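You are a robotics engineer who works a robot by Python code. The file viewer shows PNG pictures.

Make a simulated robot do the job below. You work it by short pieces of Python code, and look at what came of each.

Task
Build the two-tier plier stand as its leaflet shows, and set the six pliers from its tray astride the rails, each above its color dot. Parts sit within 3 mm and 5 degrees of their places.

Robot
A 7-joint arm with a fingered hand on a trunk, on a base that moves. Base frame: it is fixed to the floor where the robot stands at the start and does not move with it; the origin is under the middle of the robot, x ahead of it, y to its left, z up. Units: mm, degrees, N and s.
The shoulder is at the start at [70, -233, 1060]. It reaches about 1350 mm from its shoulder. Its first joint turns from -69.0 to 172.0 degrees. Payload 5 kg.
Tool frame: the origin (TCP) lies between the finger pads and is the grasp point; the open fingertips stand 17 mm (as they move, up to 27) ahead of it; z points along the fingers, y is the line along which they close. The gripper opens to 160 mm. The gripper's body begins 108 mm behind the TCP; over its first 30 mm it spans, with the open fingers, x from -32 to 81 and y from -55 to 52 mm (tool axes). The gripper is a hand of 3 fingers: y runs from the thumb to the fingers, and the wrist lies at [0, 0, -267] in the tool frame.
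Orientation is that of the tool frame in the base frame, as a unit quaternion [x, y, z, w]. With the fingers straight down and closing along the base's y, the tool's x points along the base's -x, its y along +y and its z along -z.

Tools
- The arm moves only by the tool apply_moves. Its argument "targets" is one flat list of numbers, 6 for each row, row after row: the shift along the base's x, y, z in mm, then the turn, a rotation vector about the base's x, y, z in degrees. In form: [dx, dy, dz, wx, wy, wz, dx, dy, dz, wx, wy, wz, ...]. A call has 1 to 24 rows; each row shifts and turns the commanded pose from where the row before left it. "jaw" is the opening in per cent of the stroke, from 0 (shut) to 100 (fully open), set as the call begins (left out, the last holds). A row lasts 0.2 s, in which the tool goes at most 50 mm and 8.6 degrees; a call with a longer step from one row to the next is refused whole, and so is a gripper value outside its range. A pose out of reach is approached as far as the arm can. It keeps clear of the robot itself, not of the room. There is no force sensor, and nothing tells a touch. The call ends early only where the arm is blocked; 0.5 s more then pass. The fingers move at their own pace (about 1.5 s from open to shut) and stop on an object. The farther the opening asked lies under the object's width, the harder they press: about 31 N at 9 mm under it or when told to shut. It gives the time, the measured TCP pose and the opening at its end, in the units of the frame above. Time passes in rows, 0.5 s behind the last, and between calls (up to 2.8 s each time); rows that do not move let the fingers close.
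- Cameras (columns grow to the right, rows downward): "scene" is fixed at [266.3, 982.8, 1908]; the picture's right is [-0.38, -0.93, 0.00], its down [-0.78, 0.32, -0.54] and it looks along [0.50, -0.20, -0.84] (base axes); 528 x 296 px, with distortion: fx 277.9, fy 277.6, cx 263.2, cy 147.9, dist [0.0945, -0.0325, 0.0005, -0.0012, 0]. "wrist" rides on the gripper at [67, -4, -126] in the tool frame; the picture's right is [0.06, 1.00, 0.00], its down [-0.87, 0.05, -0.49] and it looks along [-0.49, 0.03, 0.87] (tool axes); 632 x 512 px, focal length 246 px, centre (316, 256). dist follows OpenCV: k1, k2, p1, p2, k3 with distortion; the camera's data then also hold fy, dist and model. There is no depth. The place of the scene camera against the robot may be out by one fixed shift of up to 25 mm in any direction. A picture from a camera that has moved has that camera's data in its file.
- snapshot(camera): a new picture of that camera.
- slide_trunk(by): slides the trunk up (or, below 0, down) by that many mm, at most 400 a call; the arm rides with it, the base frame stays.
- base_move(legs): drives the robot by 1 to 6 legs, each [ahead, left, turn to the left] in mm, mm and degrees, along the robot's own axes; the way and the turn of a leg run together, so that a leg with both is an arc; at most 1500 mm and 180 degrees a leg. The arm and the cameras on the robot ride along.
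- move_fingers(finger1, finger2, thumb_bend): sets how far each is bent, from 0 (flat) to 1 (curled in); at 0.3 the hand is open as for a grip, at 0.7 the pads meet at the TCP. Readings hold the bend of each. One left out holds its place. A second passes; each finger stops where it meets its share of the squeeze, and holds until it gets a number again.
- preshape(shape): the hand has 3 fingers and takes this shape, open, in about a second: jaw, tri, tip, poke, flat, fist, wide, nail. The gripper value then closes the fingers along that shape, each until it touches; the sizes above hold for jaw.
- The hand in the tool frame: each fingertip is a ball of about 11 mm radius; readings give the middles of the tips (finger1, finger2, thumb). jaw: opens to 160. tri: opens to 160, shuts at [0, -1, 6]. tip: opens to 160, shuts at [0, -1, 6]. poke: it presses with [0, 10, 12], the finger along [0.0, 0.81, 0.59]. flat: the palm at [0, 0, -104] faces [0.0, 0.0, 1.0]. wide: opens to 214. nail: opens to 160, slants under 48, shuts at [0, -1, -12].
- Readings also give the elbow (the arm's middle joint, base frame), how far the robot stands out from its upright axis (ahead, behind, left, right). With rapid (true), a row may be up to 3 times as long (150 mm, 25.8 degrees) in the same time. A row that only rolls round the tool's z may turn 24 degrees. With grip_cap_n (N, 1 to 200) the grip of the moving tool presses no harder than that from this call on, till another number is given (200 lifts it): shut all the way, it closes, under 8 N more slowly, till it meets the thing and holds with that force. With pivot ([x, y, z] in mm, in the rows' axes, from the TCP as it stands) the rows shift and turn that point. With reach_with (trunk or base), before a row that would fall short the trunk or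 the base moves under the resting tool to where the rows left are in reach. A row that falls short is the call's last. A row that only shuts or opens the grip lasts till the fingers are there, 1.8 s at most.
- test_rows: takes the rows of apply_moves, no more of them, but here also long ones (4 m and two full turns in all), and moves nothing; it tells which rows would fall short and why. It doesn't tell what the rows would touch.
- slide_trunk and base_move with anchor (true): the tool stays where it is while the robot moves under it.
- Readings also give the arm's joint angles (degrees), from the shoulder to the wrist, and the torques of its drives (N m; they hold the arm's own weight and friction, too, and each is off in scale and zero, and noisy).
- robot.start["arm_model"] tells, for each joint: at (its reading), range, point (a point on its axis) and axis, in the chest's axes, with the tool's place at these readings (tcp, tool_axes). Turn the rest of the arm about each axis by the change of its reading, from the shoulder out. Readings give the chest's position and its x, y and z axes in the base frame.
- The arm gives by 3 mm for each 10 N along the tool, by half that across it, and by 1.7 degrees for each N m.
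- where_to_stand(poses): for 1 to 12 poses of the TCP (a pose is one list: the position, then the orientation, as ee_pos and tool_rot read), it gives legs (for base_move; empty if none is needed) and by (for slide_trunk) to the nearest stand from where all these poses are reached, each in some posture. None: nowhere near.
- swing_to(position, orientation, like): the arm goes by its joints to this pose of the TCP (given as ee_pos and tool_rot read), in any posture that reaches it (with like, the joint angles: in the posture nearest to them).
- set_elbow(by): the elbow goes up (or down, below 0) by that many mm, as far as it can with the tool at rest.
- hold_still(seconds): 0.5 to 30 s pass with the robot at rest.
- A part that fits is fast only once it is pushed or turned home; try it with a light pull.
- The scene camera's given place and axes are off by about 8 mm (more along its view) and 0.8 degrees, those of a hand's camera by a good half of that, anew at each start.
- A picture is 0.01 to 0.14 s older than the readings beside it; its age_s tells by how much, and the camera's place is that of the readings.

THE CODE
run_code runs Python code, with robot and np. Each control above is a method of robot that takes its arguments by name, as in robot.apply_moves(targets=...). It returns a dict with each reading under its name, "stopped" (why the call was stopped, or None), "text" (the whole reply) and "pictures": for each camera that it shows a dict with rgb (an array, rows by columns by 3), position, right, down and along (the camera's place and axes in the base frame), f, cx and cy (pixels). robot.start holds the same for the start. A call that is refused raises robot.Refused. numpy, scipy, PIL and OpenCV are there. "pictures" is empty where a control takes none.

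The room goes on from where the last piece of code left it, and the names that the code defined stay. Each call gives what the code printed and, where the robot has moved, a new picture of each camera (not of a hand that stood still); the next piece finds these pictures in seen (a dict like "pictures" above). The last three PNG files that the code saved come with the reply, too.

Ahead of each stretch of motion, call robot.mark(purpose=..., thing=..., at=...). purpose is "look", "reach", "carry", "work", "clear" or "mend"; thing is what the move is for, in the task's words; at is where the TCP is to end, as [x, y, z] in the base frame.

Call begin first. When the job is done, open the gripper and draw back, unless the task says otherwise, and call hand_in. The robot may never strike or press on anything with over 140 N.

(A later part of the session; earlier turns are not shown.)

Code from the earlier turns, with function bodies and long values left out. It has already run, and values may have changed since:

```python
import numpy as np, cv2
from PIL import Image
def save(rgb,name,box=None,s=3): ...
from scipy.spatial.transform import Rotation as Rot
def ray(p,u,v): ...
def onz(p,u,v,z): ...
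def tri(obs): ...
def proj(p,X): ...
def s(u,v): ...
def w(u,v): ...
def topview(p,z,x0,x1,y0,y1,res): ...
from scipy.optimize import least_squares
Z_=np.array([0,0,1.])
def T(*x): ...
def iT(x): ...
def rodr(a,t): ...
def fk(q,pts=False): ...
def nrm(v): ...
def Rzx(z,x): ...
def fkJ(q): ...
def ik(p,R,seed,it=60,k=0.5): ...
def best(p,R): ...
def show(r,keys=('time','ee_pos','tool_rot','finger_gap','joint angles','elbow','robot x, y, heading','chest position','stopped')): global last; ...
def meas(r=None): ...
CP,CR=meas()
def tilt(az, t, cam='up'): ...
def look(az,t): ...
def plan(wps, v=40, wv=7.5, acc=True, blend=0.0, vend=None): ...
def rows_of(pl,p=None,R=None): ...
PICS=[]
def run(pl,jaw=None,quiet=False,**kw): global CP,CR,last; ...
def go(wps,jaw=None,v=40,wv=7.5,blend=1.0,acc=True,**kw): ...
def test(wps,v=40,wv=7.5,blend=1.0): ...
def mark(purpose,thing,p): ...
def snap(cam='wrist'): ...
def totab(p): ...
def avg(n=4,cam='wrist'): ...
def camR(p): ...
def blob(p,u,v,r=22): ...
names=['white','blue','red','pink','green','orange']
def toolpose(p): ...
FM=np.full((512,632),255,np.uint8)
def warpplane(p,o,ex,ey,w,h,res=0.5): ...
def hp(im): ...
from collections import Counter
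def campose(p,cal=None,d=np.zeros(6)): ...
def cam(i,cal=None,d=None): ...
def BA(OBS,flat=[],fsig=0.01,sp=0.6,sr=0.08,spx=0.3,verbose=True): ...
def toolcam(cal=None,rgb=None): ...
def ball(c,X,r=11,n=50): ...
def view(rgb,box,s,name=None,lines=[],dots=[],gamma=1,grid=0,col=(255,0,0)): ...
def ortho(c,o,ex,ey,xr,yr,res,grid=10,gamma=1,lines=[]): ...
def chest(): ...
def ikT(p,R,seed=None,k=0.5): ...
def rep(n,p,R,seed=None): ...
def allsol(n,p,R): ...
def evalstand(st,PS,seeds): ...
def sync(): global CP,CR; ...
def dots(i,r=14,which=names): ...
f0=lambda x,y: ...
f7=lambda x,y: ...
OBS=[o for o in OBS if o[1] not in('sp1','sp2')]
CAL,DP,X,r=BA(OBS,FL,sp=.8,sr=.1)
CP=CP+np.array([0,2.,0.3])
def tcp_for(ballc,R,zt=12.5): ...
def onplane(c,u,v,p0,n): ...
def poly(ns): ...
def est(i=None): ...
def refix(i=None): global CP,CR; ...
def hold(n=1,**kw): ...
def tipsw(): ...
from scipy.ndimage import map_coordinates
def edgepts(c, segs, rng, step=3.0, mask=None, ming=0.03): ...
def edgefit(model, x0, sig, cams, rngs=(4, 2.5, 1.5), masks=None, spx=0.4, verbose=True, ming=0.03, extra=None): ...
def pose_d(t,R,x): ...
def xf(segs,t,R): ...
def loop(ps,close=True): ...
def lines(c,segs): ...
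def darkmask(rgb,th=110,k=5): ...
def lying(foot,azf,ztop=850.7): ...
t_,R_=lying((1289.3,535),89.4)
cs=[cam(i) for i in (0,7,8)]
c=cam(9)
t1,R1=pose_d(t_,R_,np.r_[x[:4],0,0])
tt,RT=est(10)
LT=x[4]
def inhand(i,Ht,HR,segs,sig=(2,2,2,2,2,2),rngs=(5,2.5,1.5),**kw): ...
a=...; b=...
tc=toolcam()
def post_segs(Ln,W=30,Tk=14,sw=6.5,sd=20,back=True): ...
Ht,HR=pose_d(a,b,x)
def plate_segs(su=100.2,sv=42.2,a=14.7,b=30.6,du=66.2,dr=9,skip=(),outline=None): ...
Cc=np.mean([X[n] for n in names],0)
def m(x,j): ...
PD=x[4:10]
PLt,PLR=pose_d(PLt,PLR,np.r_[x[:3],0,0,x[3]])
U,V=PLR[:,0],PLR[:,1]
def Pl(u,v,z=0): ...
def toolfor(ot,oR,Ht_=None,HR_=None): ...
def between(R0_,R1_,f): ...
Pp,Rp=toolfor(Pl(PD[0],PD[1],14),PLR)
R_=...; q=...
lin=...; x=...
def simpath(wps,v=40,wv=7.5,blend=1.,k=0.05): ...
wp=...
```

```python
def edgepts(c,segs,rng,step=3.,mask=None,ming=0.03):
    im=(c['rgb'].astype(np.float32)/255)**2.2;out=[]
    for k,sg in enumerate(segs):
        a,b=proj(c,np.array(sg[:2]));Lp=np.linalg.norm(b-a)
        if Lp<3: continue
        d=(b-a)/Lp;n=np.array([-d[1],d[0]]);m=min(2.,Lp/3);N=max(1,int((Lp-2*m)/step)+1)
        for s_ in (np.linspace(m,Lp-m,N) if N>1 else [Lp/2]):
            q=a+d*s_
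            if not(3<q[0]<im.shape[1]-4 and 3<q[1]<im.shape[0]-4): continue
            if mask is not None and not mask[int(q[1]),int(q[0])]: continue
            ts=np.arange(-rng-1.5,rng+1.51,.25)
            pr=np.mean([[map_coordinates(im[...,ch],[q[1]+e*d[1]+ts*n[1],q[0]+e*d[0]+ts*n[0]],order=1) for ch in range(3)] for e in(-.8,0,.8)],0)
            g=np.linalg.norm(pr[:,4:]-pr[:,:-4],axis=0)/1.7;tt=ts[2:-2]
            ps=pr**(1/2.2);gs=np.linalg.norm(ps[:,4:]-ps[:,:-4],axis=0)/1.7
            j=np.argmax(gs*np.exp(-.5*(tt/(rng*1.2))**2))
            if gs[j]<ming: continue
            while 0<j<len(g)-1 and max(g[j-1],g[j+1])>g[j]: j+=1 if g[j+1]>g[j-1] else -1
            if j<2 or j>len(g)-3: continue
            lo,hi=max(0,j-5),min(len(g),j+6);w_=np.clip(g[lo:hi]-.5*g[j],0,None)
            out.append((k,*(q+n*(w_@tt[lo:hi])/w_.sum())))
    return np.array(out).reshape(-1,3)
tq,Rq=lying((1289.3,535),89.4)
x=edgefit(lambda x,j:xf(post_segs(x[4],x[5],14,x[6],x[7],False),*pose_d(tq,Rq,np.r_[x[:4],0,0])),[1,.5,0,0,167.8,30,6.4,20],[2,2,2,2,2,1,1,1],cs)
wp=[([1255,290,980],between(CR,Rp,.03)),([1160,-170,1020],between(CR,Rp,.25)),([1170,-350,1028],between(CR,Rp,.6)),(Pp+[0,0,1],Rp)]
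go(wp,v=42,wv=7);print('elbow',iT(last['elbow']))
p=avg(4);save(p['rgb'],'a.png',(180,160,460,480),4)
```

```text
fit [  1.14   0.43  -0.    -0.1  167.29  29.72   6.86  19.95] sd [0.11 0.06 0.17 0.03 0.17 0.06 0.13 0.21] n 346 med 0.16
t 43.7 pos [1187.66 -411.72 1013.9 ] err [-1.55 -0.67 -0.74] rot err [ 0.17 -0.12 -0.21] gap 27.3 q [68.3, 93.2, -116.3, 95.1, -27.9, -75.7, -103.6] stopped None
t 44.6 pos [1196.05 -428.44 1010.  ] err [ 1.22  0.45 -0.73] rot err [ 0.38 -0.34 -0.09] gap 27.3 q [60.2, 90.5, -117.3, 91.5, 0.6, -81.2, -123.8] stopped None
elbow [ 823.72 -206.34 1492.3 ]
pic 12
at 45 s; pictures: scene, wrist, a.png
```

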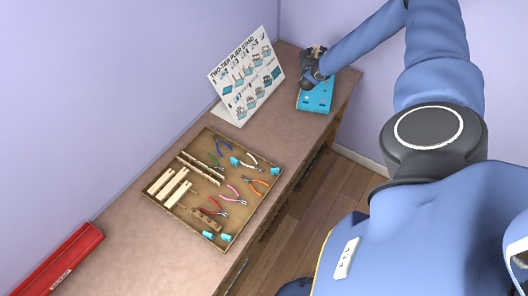

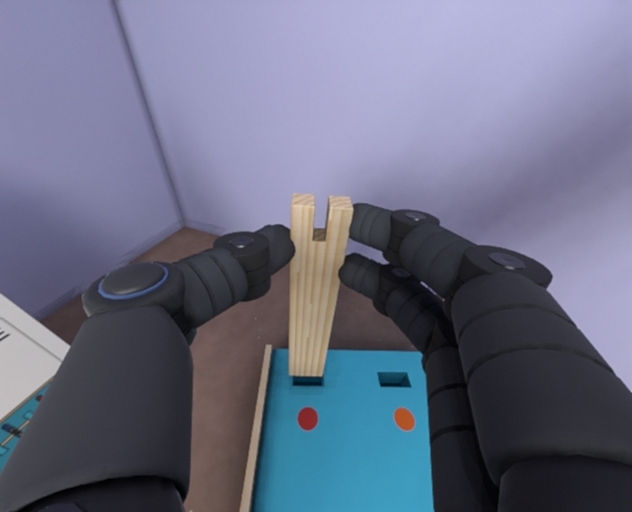

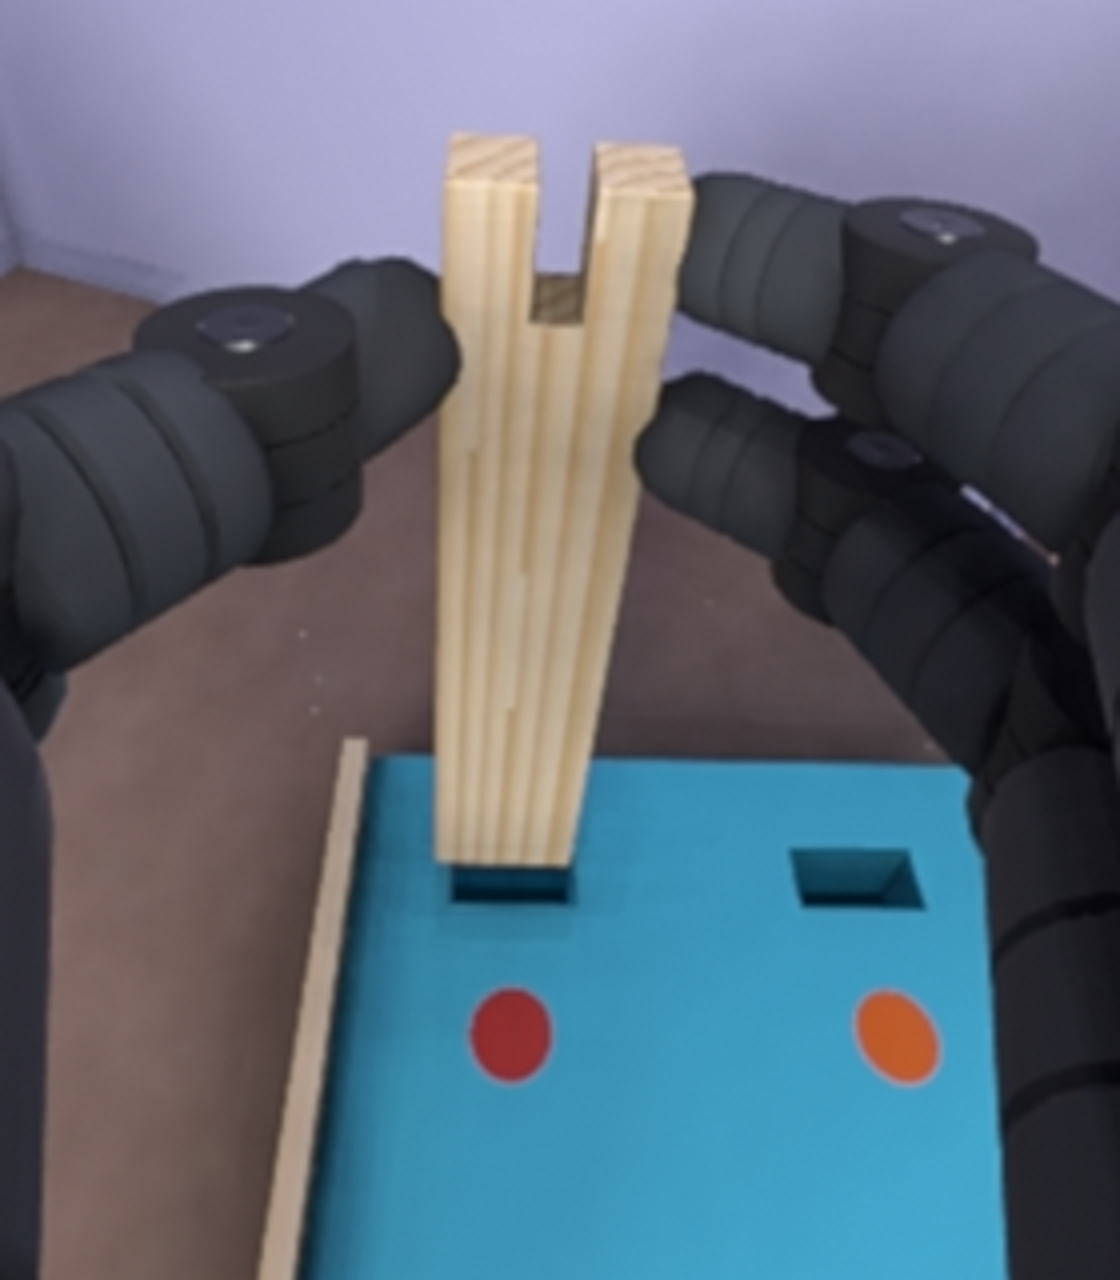

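```python
PD=np.array([100,42,14.74,30.72,66.1,8.8]);POUT=(130,80,80);PLt[2]=851.3
LT,LS,PW=168.,130.,29.9
def psegs(Ln): return post_segs(Ln,PW,14,6.9,20)
def polymask(c,pts,k=4,m=None):
    m=np.ones(c['rgb'].shape[:2],bool) if m is None else m.copy()
    im=np.zeros(m.shape,np.uint8);h=cv2.convexHull(proj(c,np.array(pts)).astype(np.float32)).astype(np.int32)
    cv2.fillPoly(im,[h],1);m&=cv2.dilate(im,np.ones((k,k)))==0;return m
def boxpts(t,R,lo,hi): return [t+R@np.array([a,b,c_],float) for a in(lo[0],hi[0]) for b in(lo[1],hi[1]) for c_ in(lo[2],hi[2])]
def fingermask(rgb,k=7):
    g=cv2.GaussianBlur(rgb,(0,0),1).astype(int);sat=(g.max(2)-g.min(2))/(g.max(2)+1.)
    m=((g[...,2]>=g[...,0]-3)&(g.max(2)<105)&(sat<.42)).astype(np.uint8)
    m=cv2.morphologyEx(m,cv2.MORPH_OPEN,np.ones((7,7)))
    return cv2.dilate(m,np.ones((k,k)))==0
darkmask=fingermask
def camat(t,R,rgb):
    tc=toolcam();return dict(position=t+R@tc['position'],right=R@tc['right'],down=R@tc['down'],along=R@tc['along'],f=tc['f'],cx=315.5,cy=255.5,rgb=rgb)
WORLD=[]   # placed things: (segs, hull points)
FILLED=[]
def locate(i,occl=[],extra_segs=[],sr=.15,sp=1.5,rngs=(4,2,1.5)):
    # tool pose from the plate seen in picture i; occl: hull point lists in the tool frame
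    t,R=toolpose(PICS[i]);rgb=PICS[i]['rgb'];c=camat(t,R,rgb);m=fingermask(rgb)
    for o in occl: m=polymask(toolcam(rgb=rgb),o,5,m)
    for o in WORLD: m=polymask(c,o,7,m)
    segs=xf(plate_segs(*PD,skip=FILLED,outline=POUT),PLt,PLR)+extra_segs
    segs=[s_ for s_ in segs if min((s_[0]-c['position'])@c['along'],(s_[1]-c['position'])@c['along'])>20]
    def mod(x,j):
        Rd=Rot.from_rotvec(x[3:],degrees=True).as_matrix()
        return [(t+Rd.T@(a-t-x[:3]),t+Rd.T@(b-t-x[:3])) for a,b in segs]
    x=edgefit(mod,np.zeros(6),[sp]*3+[sr]*3,[c],rngs,masks=[m]);DP[i]=x;locate.E=edgefit.E[0];locate.segs=segs
    return est(i)
def relpost(i,Ln,target,box=(250,180,440,440),sig=(1,1,1,1,1,1)):
    global Ht,HR
    Ht,HR=inhand(i,Ht,HR,psegs(Ln),sig=sig,rngs=(3,2,1.5));E1=edgefit.E[0]
    t,R=locate(i,[boxpts(Ht,HR,(-7,-15,0),(7,15,Ln))])
    ot,oR=t+R@Ht,R@HR
    print('foot rel. target',(ot-target)@PLR,'rot',Rot.from_matrix(PLR.T@oR).as_rotvec(degrees=True))
    c=cam(i);view(PICS[i]['rgb'],box,5,'a.png',lines=lines(c,locate.segs+xf(psegs(Ln),ot,oR)),dots=[E1[:,1:],locate.E[:,1:]])
    return ot,oR
ot,oR=relpost(12,LT,Pl(100,42))
```

```text
fit [ 1.    0.7  -0.63  0.23 -0.12 -0.89] sd [0.13 0.08 0.14 0.03 0.09 0.4 ] n 154 med 0.15
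 in hand [-141.5    -1.99   29.36] [-136.06   -0.31 -116.84]
fit [ 1.16 -0.78  2.32 -0.07 -0.03  0.07] sd [0.37 0.33 0.34 0.13 0.12 0.07] n 105 med 0.07
foot rel. target [ 1.24  2.89 16.69] rot [ 0.64  0.02 -0.96]
at 45 s; pictures: a.png
```

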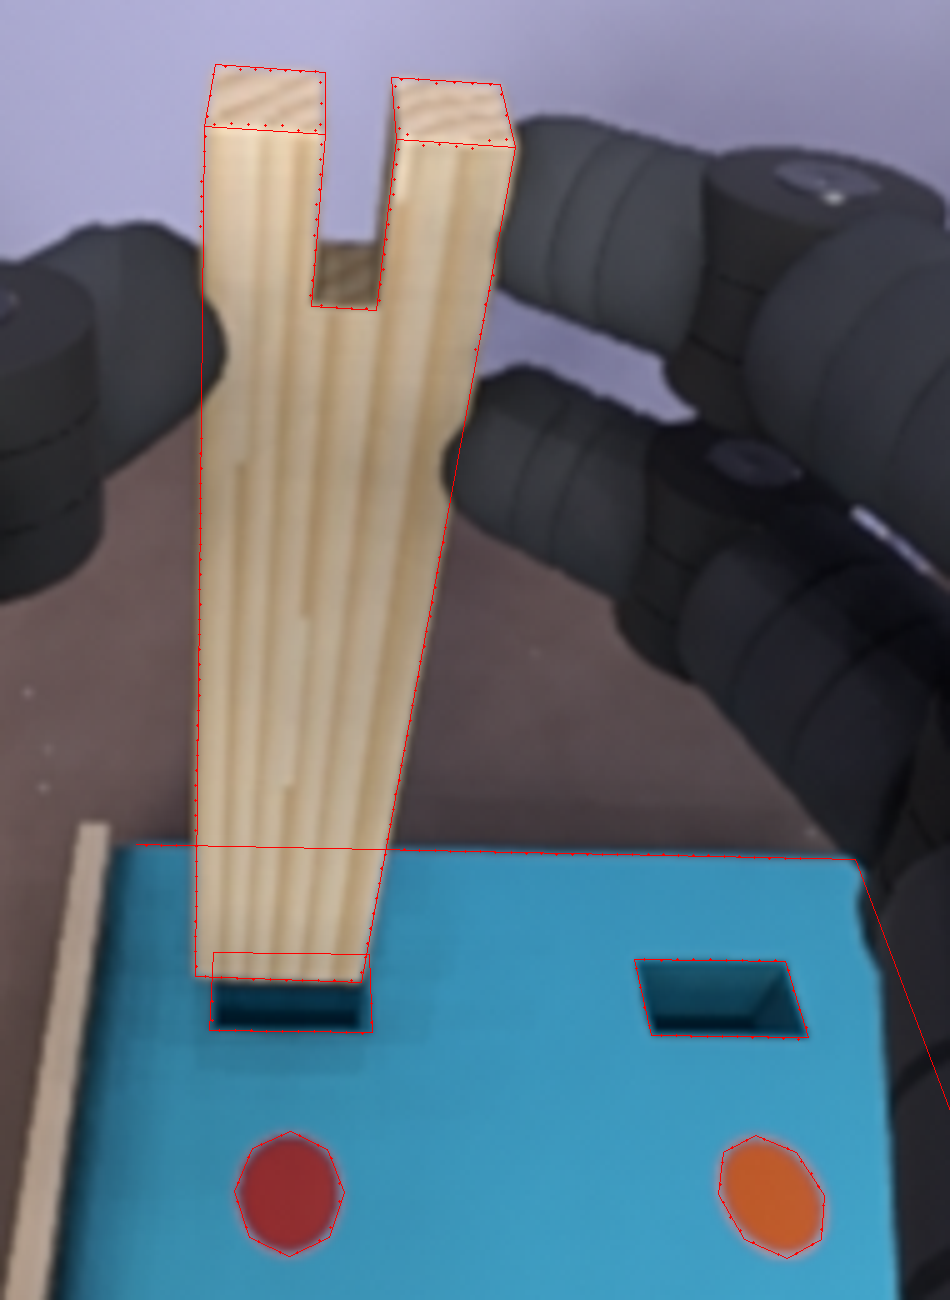

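```python
from scipy.sparse import lil_matrix
def BA(OBS,flat=[],fsig=0.01,sp=0.8,sr=0.1,spx=0.25,verbose=True,extra=None):
    cnt=Counter(o[1] for o in OBS);OBS=[o for o in OBS if cnt[o[1]]>1]
    ids=sorted({o[0] for o in OBS});ns=sorted({o[1] for o in OBS})
    X0=np.array([tri([(cam(o[0]),o[2],o[3]) for o in OBS if o[1]==n])[0] for n in ns])
    pi=np.array([ids.index(o[0]) for o in OBS]);ni=np.array([ns.index(o[1]) for o in OBS]);uv=np.array([o[2:4] for o in OBS],float)
    sg=np.array([o[4] if len(o)>4 else spx for o in OBS])
    fl=[[ns.index(n) for n in g if n in ns] for g in flat]
    def f(x):
        cal=x[:7];d=x[7:7+6*len(ids)].reshape(-1,6);X=x[7+6*len(ids):].reshape(-1,3)
        r=np.zeros((len(OBS),2))
        for k,i in enumerate(ids):
            m=pi==k;r[m]=proj(cam(i,cal,d[k]),X[ni[m]])-uv[m]
        f.r=r
        return np.concatenate([(r/sg[:,None]).ravel(),cal/np.array([4,4,7,.5,.5,.5,fsig]),(d/np.array([sp]*3+[sr]*3)).ravel()]+[(X[g,2]-X[g,2].mean())/.1 for g in fl])
    x0=np.r_[CAL,np.concatenate([DP.get(i,np.zeros(6)) for i in ids]),X0.ravel()]
    s_=least_squares(f,x0,loss='soft_l1',f_scale=2,x_scale='jac');f(s_.x)
    C=np.linalg.pinv(s_.jac.T@s_.jac);x=s_.x;d=x[7:7+6*len(ids)].reshape(-1,6)
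    if verbose:
        print('cal',x[:7],'sd',np.sqrt(np.diag(C))[:7],'rms',np.sqrt((f.r**2).mean()),'cost',s_.cost)
        for k,i in enumerate(ids): print(i,d[k],np.sqrt((f.r[pi==k]**2).mean()).round(2))
    return x[:7],dict(zip(ids,d)),dict(zip(ns,x[7+6*len(ids):].reshape(-1,3))),f.r
PP={f'P{iu}{iv}{p}{q}':Pl(iu*100+p*7.37,iv*42+q*15.36) for iu in(-1,1) for iv in(-1,1) for p in(-1,1) for q in(-1,1)}
PP.update({f'D{u}{v}':Pl(u*66.1,v*42) for u in(-1,0,1) for v in(-1,1)})
def virt(i,pts,sel=None,sg=.15):
    c=cam(i);out=[];m=fingermask(c['rgb'])
    for n,x in pts.items():
        u,v=proj(c,x)[0]
        if 5<u<627 and 5<v<507 and (x-c['position'])@c['along']>20 and (sel is None or sel(n)): out.append((i,n,u,v,sg))
    return out
OV=[]
for i in (4,5,6): locate(i,sr=2,sp=10);OV+=virt(i,PP)
locate(12,[boxpts(Ht,HR,(-7,-15,0),(7,15,LT))],sr=2,sp=10);OV+=virt(12,PP,lambda n:n[1]=='1')
# the four posts as a rigid group, seen in pictures 0,7,8,9
def lay(x): return [(*pose_d(*lying((a,l),az),np.r_[x[0],x[1+3*k],x[2+3*k],x[3+3*k],0,0]),Ln) for k,(a,l,az,Ln) in enumerate([(1289.3,535,89.4,x[13]),(1331.8,539.7,89.4,x[14]),(1384.2,533.7,89.3,x[13]),(1430.2,534.1,89.5,x[14])])]
def grp(x): return sum([xf(post_segs(Ln,29.8,14,6.9,20,False),t,R) for t,R,Ln in lay(x)],[])
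xg=edgefit(lambda x,j:grp(x),[.5]+[0]*12+[167.3,129.3],[2]+[2,2,1]*4+[2,2],[cam(i) for i in(0,7,8)],masks=[fingermask(PICS[i]['rgb']) for i in(0,7,8)])
GP={f'G{k}{y}{z}':t+R@np.array([-7,y*14.9,z*Ln]) for k,(t,R,Ln) in enumerate(lay(xg)) for y in(-1,1) for z in(0,1)}
def locate2(i,segs,sp=10,sr=2,mask=None,rngs=(4,2,1.5)):
    t,R=toolpose(PICS[i]);rgb=PICS[i]['rgb'];c=camat(t,R,rgb)
    def mod(x,j):
        Rd=Rot.from_rotvec(x[3:],degrees=True).as_matrix()
        return [(t+Rd.T@(a-t-x[:3]),t+Rd.T@(b-t-x[:3])) for a,b in segs]
    DP[i]=edgefit(mod,np.zeros(6),[sp]*3+[sr]*3,[c],rngs,masks=[fingermask(rgb) if mask is None else mask]);return est(i)
for i in(0,7,8,9): locate2(i,grp(xg));OV+=virt(i,GP)
OB=[o for o in OBS if o[1][0] in 'LRs' or o[1] in names]+OV
for fs in (3,.01):
    c_,d_,X_,r=BA(OB,[names,list(PP),list(GP)],fsig=fs)
    print('plate scale',np.linalg.norm(X_['D11']-X_['D-1-1'])/np.linalg.norm(PP['D11']-PP['D-1-1']),np.mean([X_[n]-PP[n] for n in PP],0))
    print('post len',np.linalg.norm(X_['G010']-X_['G011']),np.linalg.norm(X_['G110']-X_['G111']),np.mean([X_[n]-GP[n] for n in GP],0),X_['G010'])
```

```text
fit [-0.17  0.15  0.06 -0.05 -0.12  0.02] sd [0.09 0.1  0.07 0.04 0.05 0.02] n 437 med 0.1
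fit [ 0.38  0.45  0.77 -0.1   0.16 -0.08] sd [0.16 0.09 0.11 0.05 0.08 0.02] n 373 med 0.1
fit [ 0.16  0.79 -0.38 -0.1   0.21 -0.11] sd [0.5  0.24 0.78 0.09 0.1  0.06] n 196 med 0.11
fit [ 0.62 -0.7   2.6  -0.06 -0.22  0.15] sd [0.93 0.66 0.64 0.3  0.32 0.16] n 105 med 0.08
fit [  0.87   0.39   0.25  -0.11   0.37  -0.19  -0.07   0.26  -0.12  -0.23   0.5   -0.05   0.1  167.12 129.32] sd [0.08 0.06 0.13 0.03 0.09 0.15 0.06 0.09 0.14 0.03 0.13 0.17 0.06 0.13 0.16] n 1073 med 0.17
fit [ 0.35 -0.04  0.22 -0.03  0.16  0.07] sd [0.14 0.41 0.41 0.11 0.08 0.07] n 391 med 0.1
fit [ 0.77 -0.72 -0.22  0.02  0.03  0.11] sd [0.19 0.22 0.34 0.07 0.09 0.04] n 317 med 0.1
fit [-0.14  0.03  0.18  0.06  0.03 -0.01] sd [0.06 0.08 0.13 0.04 0.05 0.02] n 367 med 0.09
fit [-0.55 -0.3   0.55  0.15  0.08  0.  ] sd [0.02 0.05 0.07 0.03 0.03 0.02] n 422 med 0.15
cal [-1.51 -1.41 11.24 -0.23  0.08  0.1  -0.18] sd [0.48 0.53 0.92 0.05 0.07 0.09 0.53] rms 0.04523585193421893 cost 22.03334251156157
0 [ 0.27  0.14 -0.19  0.03  0.01  0.04] 0.06
1 [ 0.44 -0.06  0.07 -0.22 -0.02  0.37] 0.05
3 [-0.51  0.3  -0.3   0.07  0.02 -0.03] 0.04
4 [ 0.19 -0.11 -0.23  0.05 -0.05  0.02] 0.05
5 [-0.13 -0.4   0.53 -0.02  0.04 -0.07] 0.03
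6 [-0.15  0.13 -0.3  -0.01  0.08 -0.09] 0.04
7 [ 0.3  -0.55  0.07 -0.08 -0.01  0.05] 0.07
8 [-0.13  0.37  0.03 -0.03 -0.   -0.06] 0.01
9 [-0.45  0.02  0.09  0.08  0.07 -0.04] 0.01
12 [ 0.14  0.13  0.25  0.   -0.02 -0.03] 0.01
plate scale 1.0015617551660898 [-0.52 -0.16 -1.9 ]
post len 167.86733340361022 129.91884922900005 [ 0.5   0.46 -2.54] [1304.86  535.43  847.29]
cal [-1.5  -1.41 11.08 -0.24  0.08  0.1  -0.  ] sd [0.48 0.53 0.81 0.05 0.07 0.09 0.01] rms 0.045329842009974836 cost 22.094681841839183
0 [ 0.26  0.11 -0.19  0.03  0.01  0.04] 0.07
1 [ 0.45 -0.06  0.06 -0.21 -0.02  0.37] 0.05
3 [-0.53  0.31 -0.32  0.07  0.02 -0.03] 0.04
4 [ 0.18 -0.11 -0.25  0.06 -0.05  0.02] 0.05
5 [-0.11 -0.4   0.54 -0.01  0.05 -0.07] 0.03
6 [-0.15  0.13 -0.26 -0.01  0.08 -0.09] 0.04
7 [ 0.31 -0.56  0.08 -0.08 -0.    0.05] 0.07
8 [-0.13  0.38  0.02 -0.03 -0.   -0.06] 0.01
9 [-0.45  0.04  0.08  0.08  0.07 -0.04] 0.01
12 [ 0.14  0.13  0.25  0.01 -0.02 -0.02] 0.01
plate scale 1.0011139894265906 [-0.51 -0.14 -1.82]
post len 167.77445805237963 129.8359742790815 [ 0.46  0.38 -2.44] [1304.86  535.32  847.39]
at 45 s; pictures: none, as the robot has not moved
```

```python
CAL,DP,X=c_,d_,X_
PLt=np.mean([X[n] for n in PP if n[0]=='P'],0);U=nrm(sum(X[n]*(1 if n[1]=='1' else -1) for n in PP if n[0]=='P')*[1,1,0]);V=np.cross(Z_,U);PLR=np.stack([U,V,Z_],1);print(PLt,U)
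ot,oR=relpost(12,LT,Pl(100,42),sig=(2,2,2,1,1,1));ot,oR=relpost(12,LT,Pl(100,42))
refix(12)
Pp,Rp=toolfor(Pl(100,42,3),PLR)
go([(Pp,Rp)],v=8)
p=avg(4);ot,oR=relpost(len(PICS)-1,LT,Pl(100,42),box=(260,330,430,440))
```

```text
[1123.81 -355.82  849.49] [ 0.34 -0.94 -0.  ]
fit [ 1.44  0.02  0.47  0.1   0.02 -0.24] sd [0.13 0.08 0.14 0.03 0.09 0.4 ] n 153 med 0.16
 in hand [-140.82   -2.01   30.71] [-136.1    -0.7  -116.92]
fit [ 0.05  0.29  0.21 -0.03 -0.04 -0.01] sd [0.37 0.33 0.34 0.13 0.12 0.07] n 105 med 0.07
foot rel. target [ 1.18  2.9  16.86] rot [ 0.76  0.09 -1.21]
fit [-0.01 -0.01  0.03 -0.01 -0.01 -0.08] sd [0.13 0.08 0.14 0.03 0.09 0.4 ] n 154 med 0.16
 in hand [-140.79   -2.     30.7 ] [-136.16   -0.79 -116.95]
fit [ 0.05  0.29  0.21 -0.03 -0.04 -0.01] sd [0.37 0.33 0.34 0.13 0.12 0.07] n 105 med 0.07
foot rel. target [ 1.18  2.88 16.89] rot [ 0.75  0.07 -1.29]
refix [ 0.44  0.61 -0.53] [ 0.31 -0.35 -0.15]
t 46.3 pos [1193.57 -427.46  996.2 ] err [-0.12 -0.03 -0.11] rot err [-0.02  0.35 -0.12] gap 27.3 q [59.0, 89.5, -118.6, 90.5, 5.4, -80.6, -127.2] stopped None
pic 13
fit [-0.02  0.06  0.06  0.02  0.09  0.6 ] sd [0.13 0.08 0.14 0.03 0.09 0.41] n 153 med 0.17
 in hand [-140.74   -2.06   30.67] [-135.76   -0.09 -116.79]
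fit [-0.24  0.03 -0.25 -0.11 -0.08  0.05] sd [0.34 0.31 0.34 0.13 0.12 0.08] n 96 med 0.08
foot rel. target [ 0.2  -0.44  3.17] rot [-0.33  0.05  0.58]
at 46 s; pictures: scene, wrist, a.png
```

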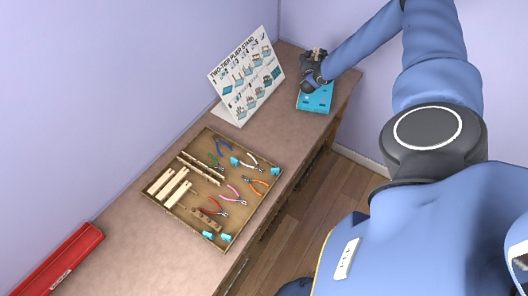

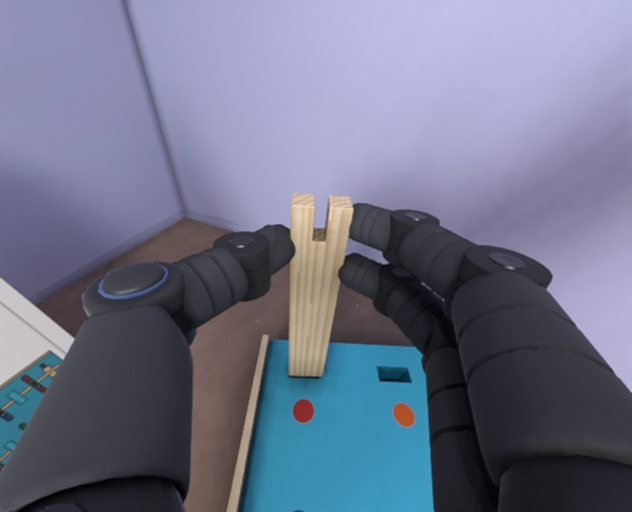

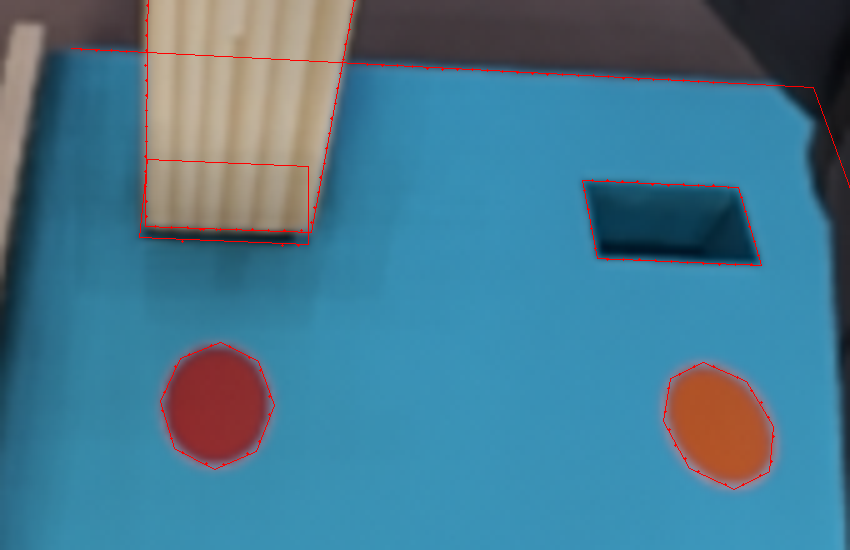

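```python
def dP(u,v,z): return PLR@np.array([u,v,z],float)
def rotP(rv): return Rot.from_rotvec(PLR@np.array(rv,float),degrees=True).as_matrix()
R2=rotP([0,0,-.25])@CR
run([(CP+dP(-.2,.44,-1),R2),(CP+dP(-.2,.44,-2),R2),(CP+dP(-.2,.44,-4),R2),(CP+dP(-.2,.44,-6),R2)])
print(last['joint torques'],last['fingertips'])
p=avg(3);i=len(PICS)-1
def relin(i,Ln,target,sock,box=(260,180,430,440)):
    # post partly in its socket: leave the foot edge out
    global Ht,HR
    sg=psegs(Ln)[1:];h0=Ht.copy()
    Ht,HR=inhand(i,Ht,HR,sg,sig=(1,1,1,1,1,1),rngs=(3,2,1.5));E1=edgefit.E[0]
    t,R=locate(i,[boxpts(Ht,HR,(-9,-17,0),(9,17,Ln))])
    ot,oR=t+R@Ht,R@HR
    print('foot rel. target',(ot-target)@PLR,'rot',Rot.from_matrix(PLR.T@oR).as_rotvec(degrees=True),'slip',Ht-h0)
    c=cam(i);Image.fromarray(np.hstack([view(PICS[i]['rgb'],box,4,lines=l) for l in([],lines(c,locate.segs+xf(psegs(Ln),ot,oR)))])).save('a.png')
    return ot,oR
ot,oR=relin(i,LT,Pl(100,42),(1,1))
```

```text
t 47.5 pos [1192.19 -426.64  991.8 ] err [-1.84  0.46  1.49] rot err [-0.02  0.35  0.13] gap 27.3 q [58.7, 88.9, -118.7, 90.1, 4.5, -80.8, -125.8] stopped None
[10.79, 28.69, 9.87, -2.98, 1.69, -1.8, 0.22] [[14.5, 22.0, 5.8], [-15.1, 22.8, 6.5], [0.1, -23.0, 4.0]]
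pic 14
fit [-0.69  0.25 -0.14  0.09  0.37  0.4 ] sd [0.43 0.09 0.15 0.04 0.2  0.45] n 142 med 0.22
 in hand [-140.98   -2.3    30.01] [-135.14    0.29 -117.  ]
fit [ 1.22 -0.01 -0.42 -0.1  -0.12  0.09] sd [0.32 0.29 0.29 0.13 0.12 0.07] n 90 med 0.09
foot rel. target [-1.23  0.2  -1.93] rot [-0.18  0.36  0.99] slip [-0.24 -0.24 -0.66]
at 47 s; pictures: scene, wrist, a.png
```

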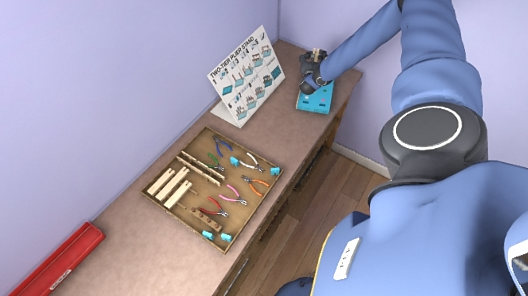

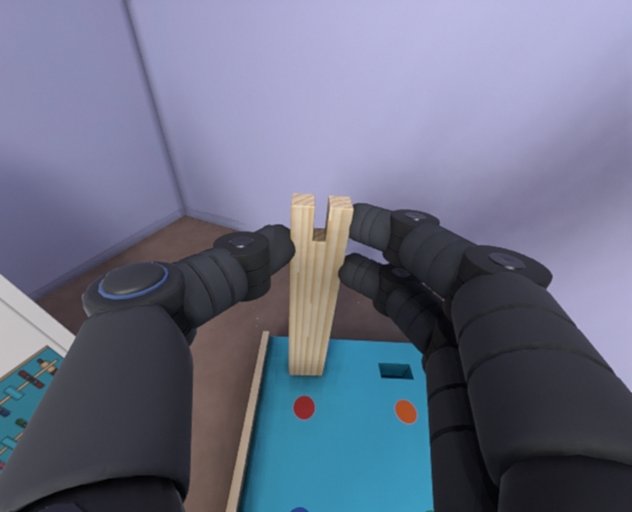

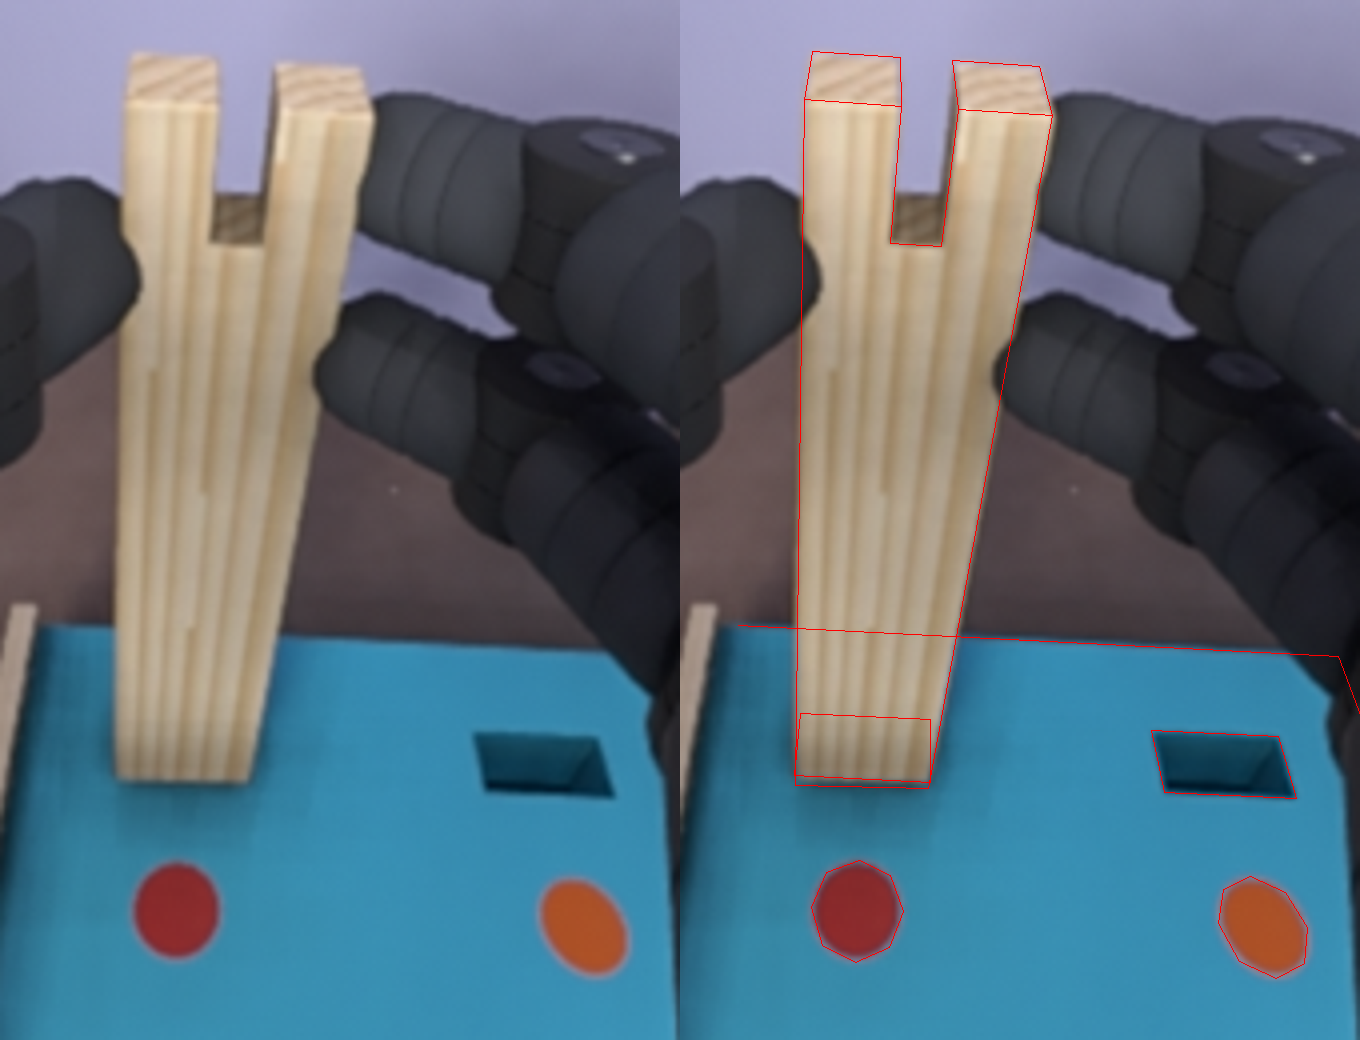

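```python
Ht,HR=inhand(13,Ht,HR,psegs(LT),sig=(1,1,1,1,1,1),rngs=(3,2,1.5))
def track(i,Ln,target,box=(260,180,430,440)):
    t,R=locate(i,[boxpts(Ht,HR,(-9,-17,0),(9,17,Ln))])
    ot,oR=t+R@Ht,R@HR
    c=toolcam(rgb=PICS[i]['rgb']);x=edgefit(lambda x,j:xf(psegs(Ln)[2:7]+psegs(Ln)[8:10],*pose_d(Ht,HR,np.r_[0,x[0],x[1],0,0,0])),[0,0],[3,3],[c],(4,2),verbose=False)
    print('foot rel. target',(ot-target)@PLR,'rot',Rot.from_matrix(PLR.T@oR).as_rotvec(degrees=True),'top slip y,z',x,'torq',last['joint torques'])
    c=cam(i);Image.fromarray(np.hstack([view(PICS[i]['rgb'],box,4,lines=l) for l in([],lines(c,locate.segs+xf(psegs(Ln),ot,oR)))])).save('a.png')
    return ot,oR
track(14,LT,Pl(100,42))
go([(CP+dP(0.3,0,-15),CR)],v=5)
p=avg(3);ot,oR=track(len(PICS)-1,LT,Pl(100,42))
```

```text
fit [ 0.67 -0.22  0.15 -0.09 -0.37 -0.14] sd [0.13 0.08 0.14 0.03 0.09 0.41] n 153 med 0.18
 in hand [-140.73   -2.09   30.66] [-135.63    0.22 -116.67]
fit [ 1.22 -0.01 -0.42 -0.1  -0.12  0.09] sd [0.32 0.29 0.29 0.13 0.12 0.07] n 90 med 0.09
foot rel. target [-0.56 -0.01 -1.78] rot [-0.27 -0.02  0.86] top slip y,z [-0.01 -0.01] torq [10.79, 28.69, 9.87, -2.98, 1.69, -1.8, 0.22]
t 48.7 pos [1193.16 -428.4   975.6 ] err [-0.97 -1.02  0.29] rot err [-0.13  0.36  0.23] gap 27.3 q [57.3, 87.3, -118.4, 88.4, 1.1, -80.5, -121.4] stopped None
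pic 15
fit [ 0.62  0.17  0.41 -0.11 -0.14  0.08] sd [0.27 0.26 0.26 0.13 0.12 0.07] n 90 med 0.13
foot rel. target [  0.91  -0.4  -17.55] rot [-0.29 -0.06  0.9 ] top slip y,z [ 0.07 -0.07] torq [12.27, 30.12, 10.07, -1.43, 1.58, -1.86, 0.12]
at 49 s; pictures: scene, wrist, a.png
```

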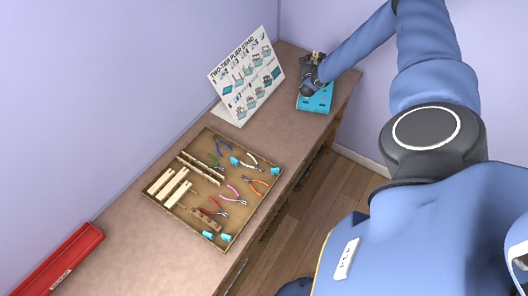

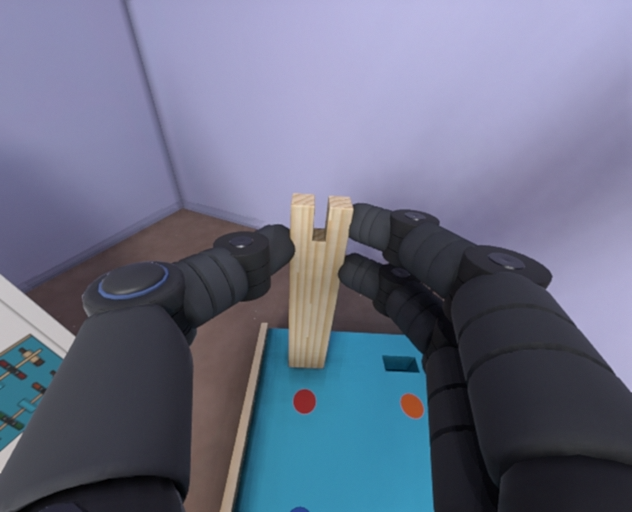

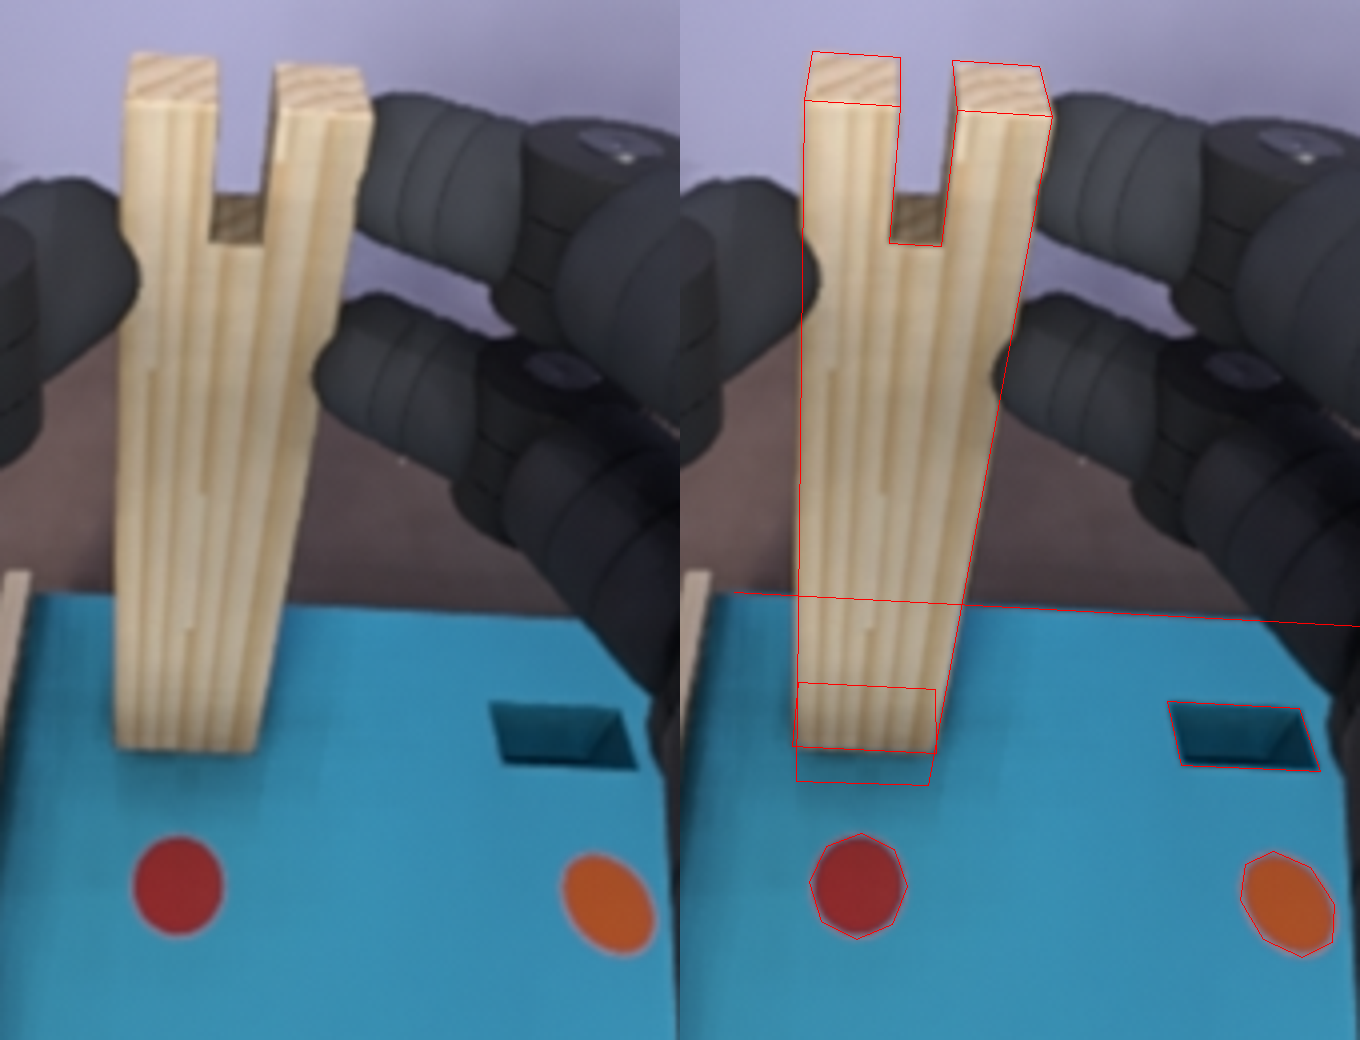

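```python
go([(CP+dP(-0.4,0.2,-7),CR)],v=3)
p=avg(3);ot,oR=track(len(PICS)-1,LT,Pl(100,42))
Image.fromarray(np.hstack([ortho(cam(4),PLt,U,V,(88,112),(20,62),.05,grid=2,gamma=.5),ortho(cam(5),PLt,U,V,(-112,-88),(20,62),.05,grid=2,gamma=.5)])).save('b.png')
print((cam(4)['position']-PLt)@PLR,(cam(5)['position']-PLt)@PLR)
```

```text
t 49.9 pos [1193.15 -427.54  969.  ] err [-1.04 -0.61  0.69] rot err [-0.08  0.29  0.31] gap 27.3 q [57.6, 86.3, -119.2, 87.5, -1.5, -80.5, -118.3] stopped None
pic 16
fit [ 0.17  0.16  0.37 -0.09 -0.11  0.02] sd [0.25 0.23 0.24 0.13 0.11 0.06] n 94 med 0.14
foot rel. target [  0.23  -0.29 -23.13] rot [-0.24 -0.06  0.88] top slip y,z [ 0.11 -0.05] torq [12.29, 29.06, 9.05, -2.96, 1.53, -1.67, 0.31]
[  8.55  -1.79 212.18] [-122.08  -14.2   212.16]
at 50 s; pictures: scene, wrist, a.png, b.png
```

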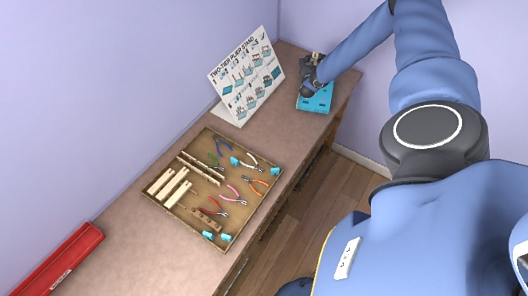

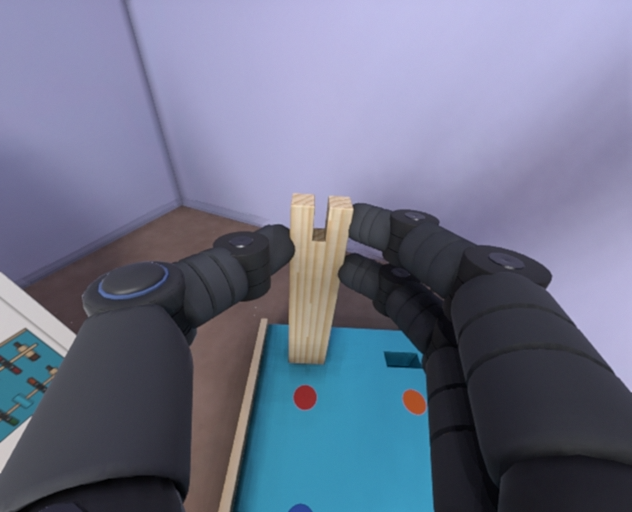

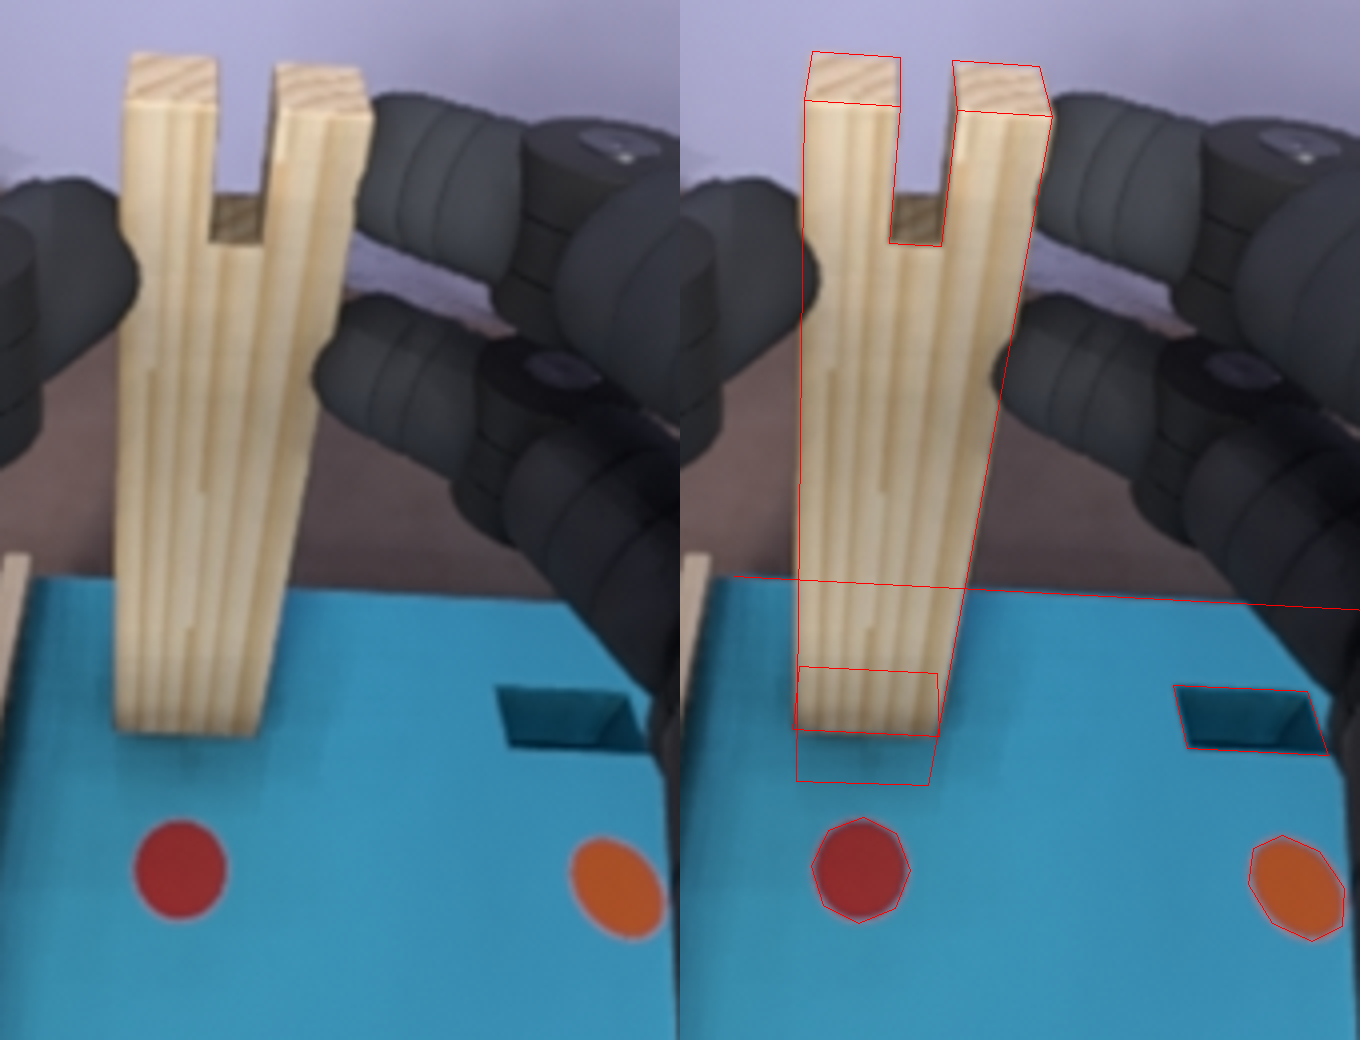

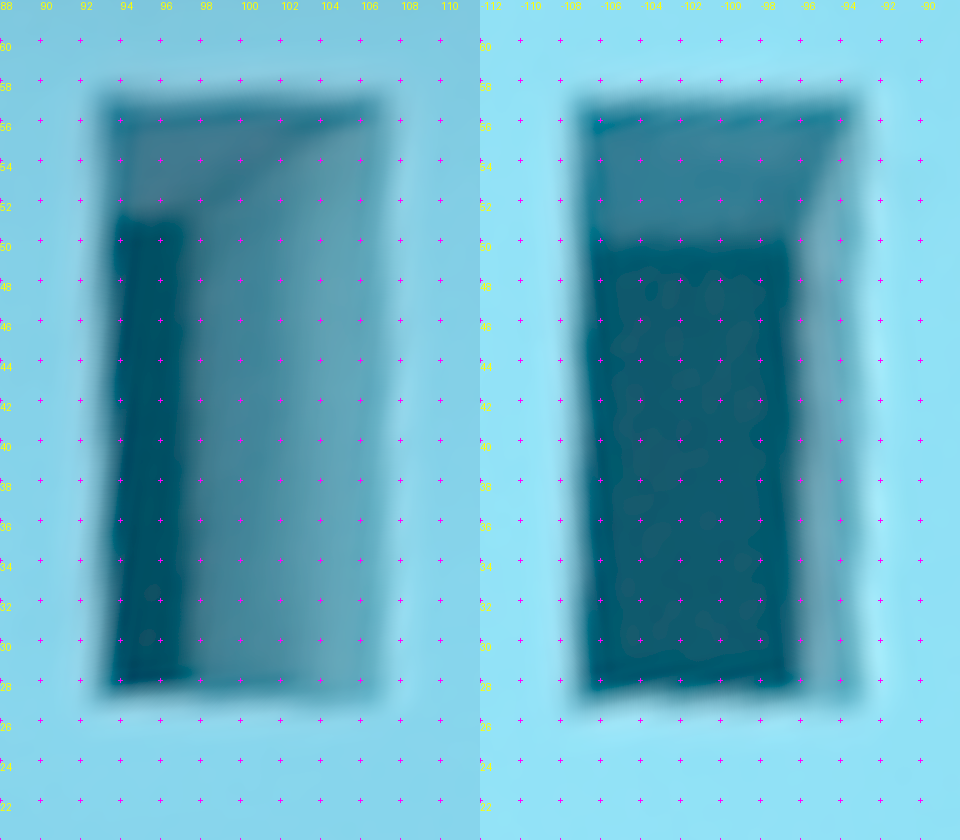

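```python
run([(CP+dP(0,0,-1.5),CR),(CP+dP(0,0,-3),CR)])
p=avg(3);ot,oR=track(len(PICS)-1,LT,Pl(100,42))
```

```text
t 50.5 pos [1193.6  -426.88  967.9 ] err [-0.59  0.05  2.59] rot err [-0.2   0.32  0.05] gap 27.3 q [57.2, 86.1, -119.0, 87.3, -2.0, -80.6, -117.6] stopped None
pic 17
fit [-0.14 -0.41  0.28 -0.12 -0.08  0.09] sd [0.24 0.23 0.23 0.13 0.11 0.06] n 93 med 0.13
foot rel. target [  0.18  -0.66 -24.72] rot [-0.3  -0.12  0.81] top slip y,z [0.12 0.17] torq [10.24, 27.25, 7.84, -2.23, 1.24, -0.69, 0.08]
at 50 s; pictures: scene, wrist, a.png
```

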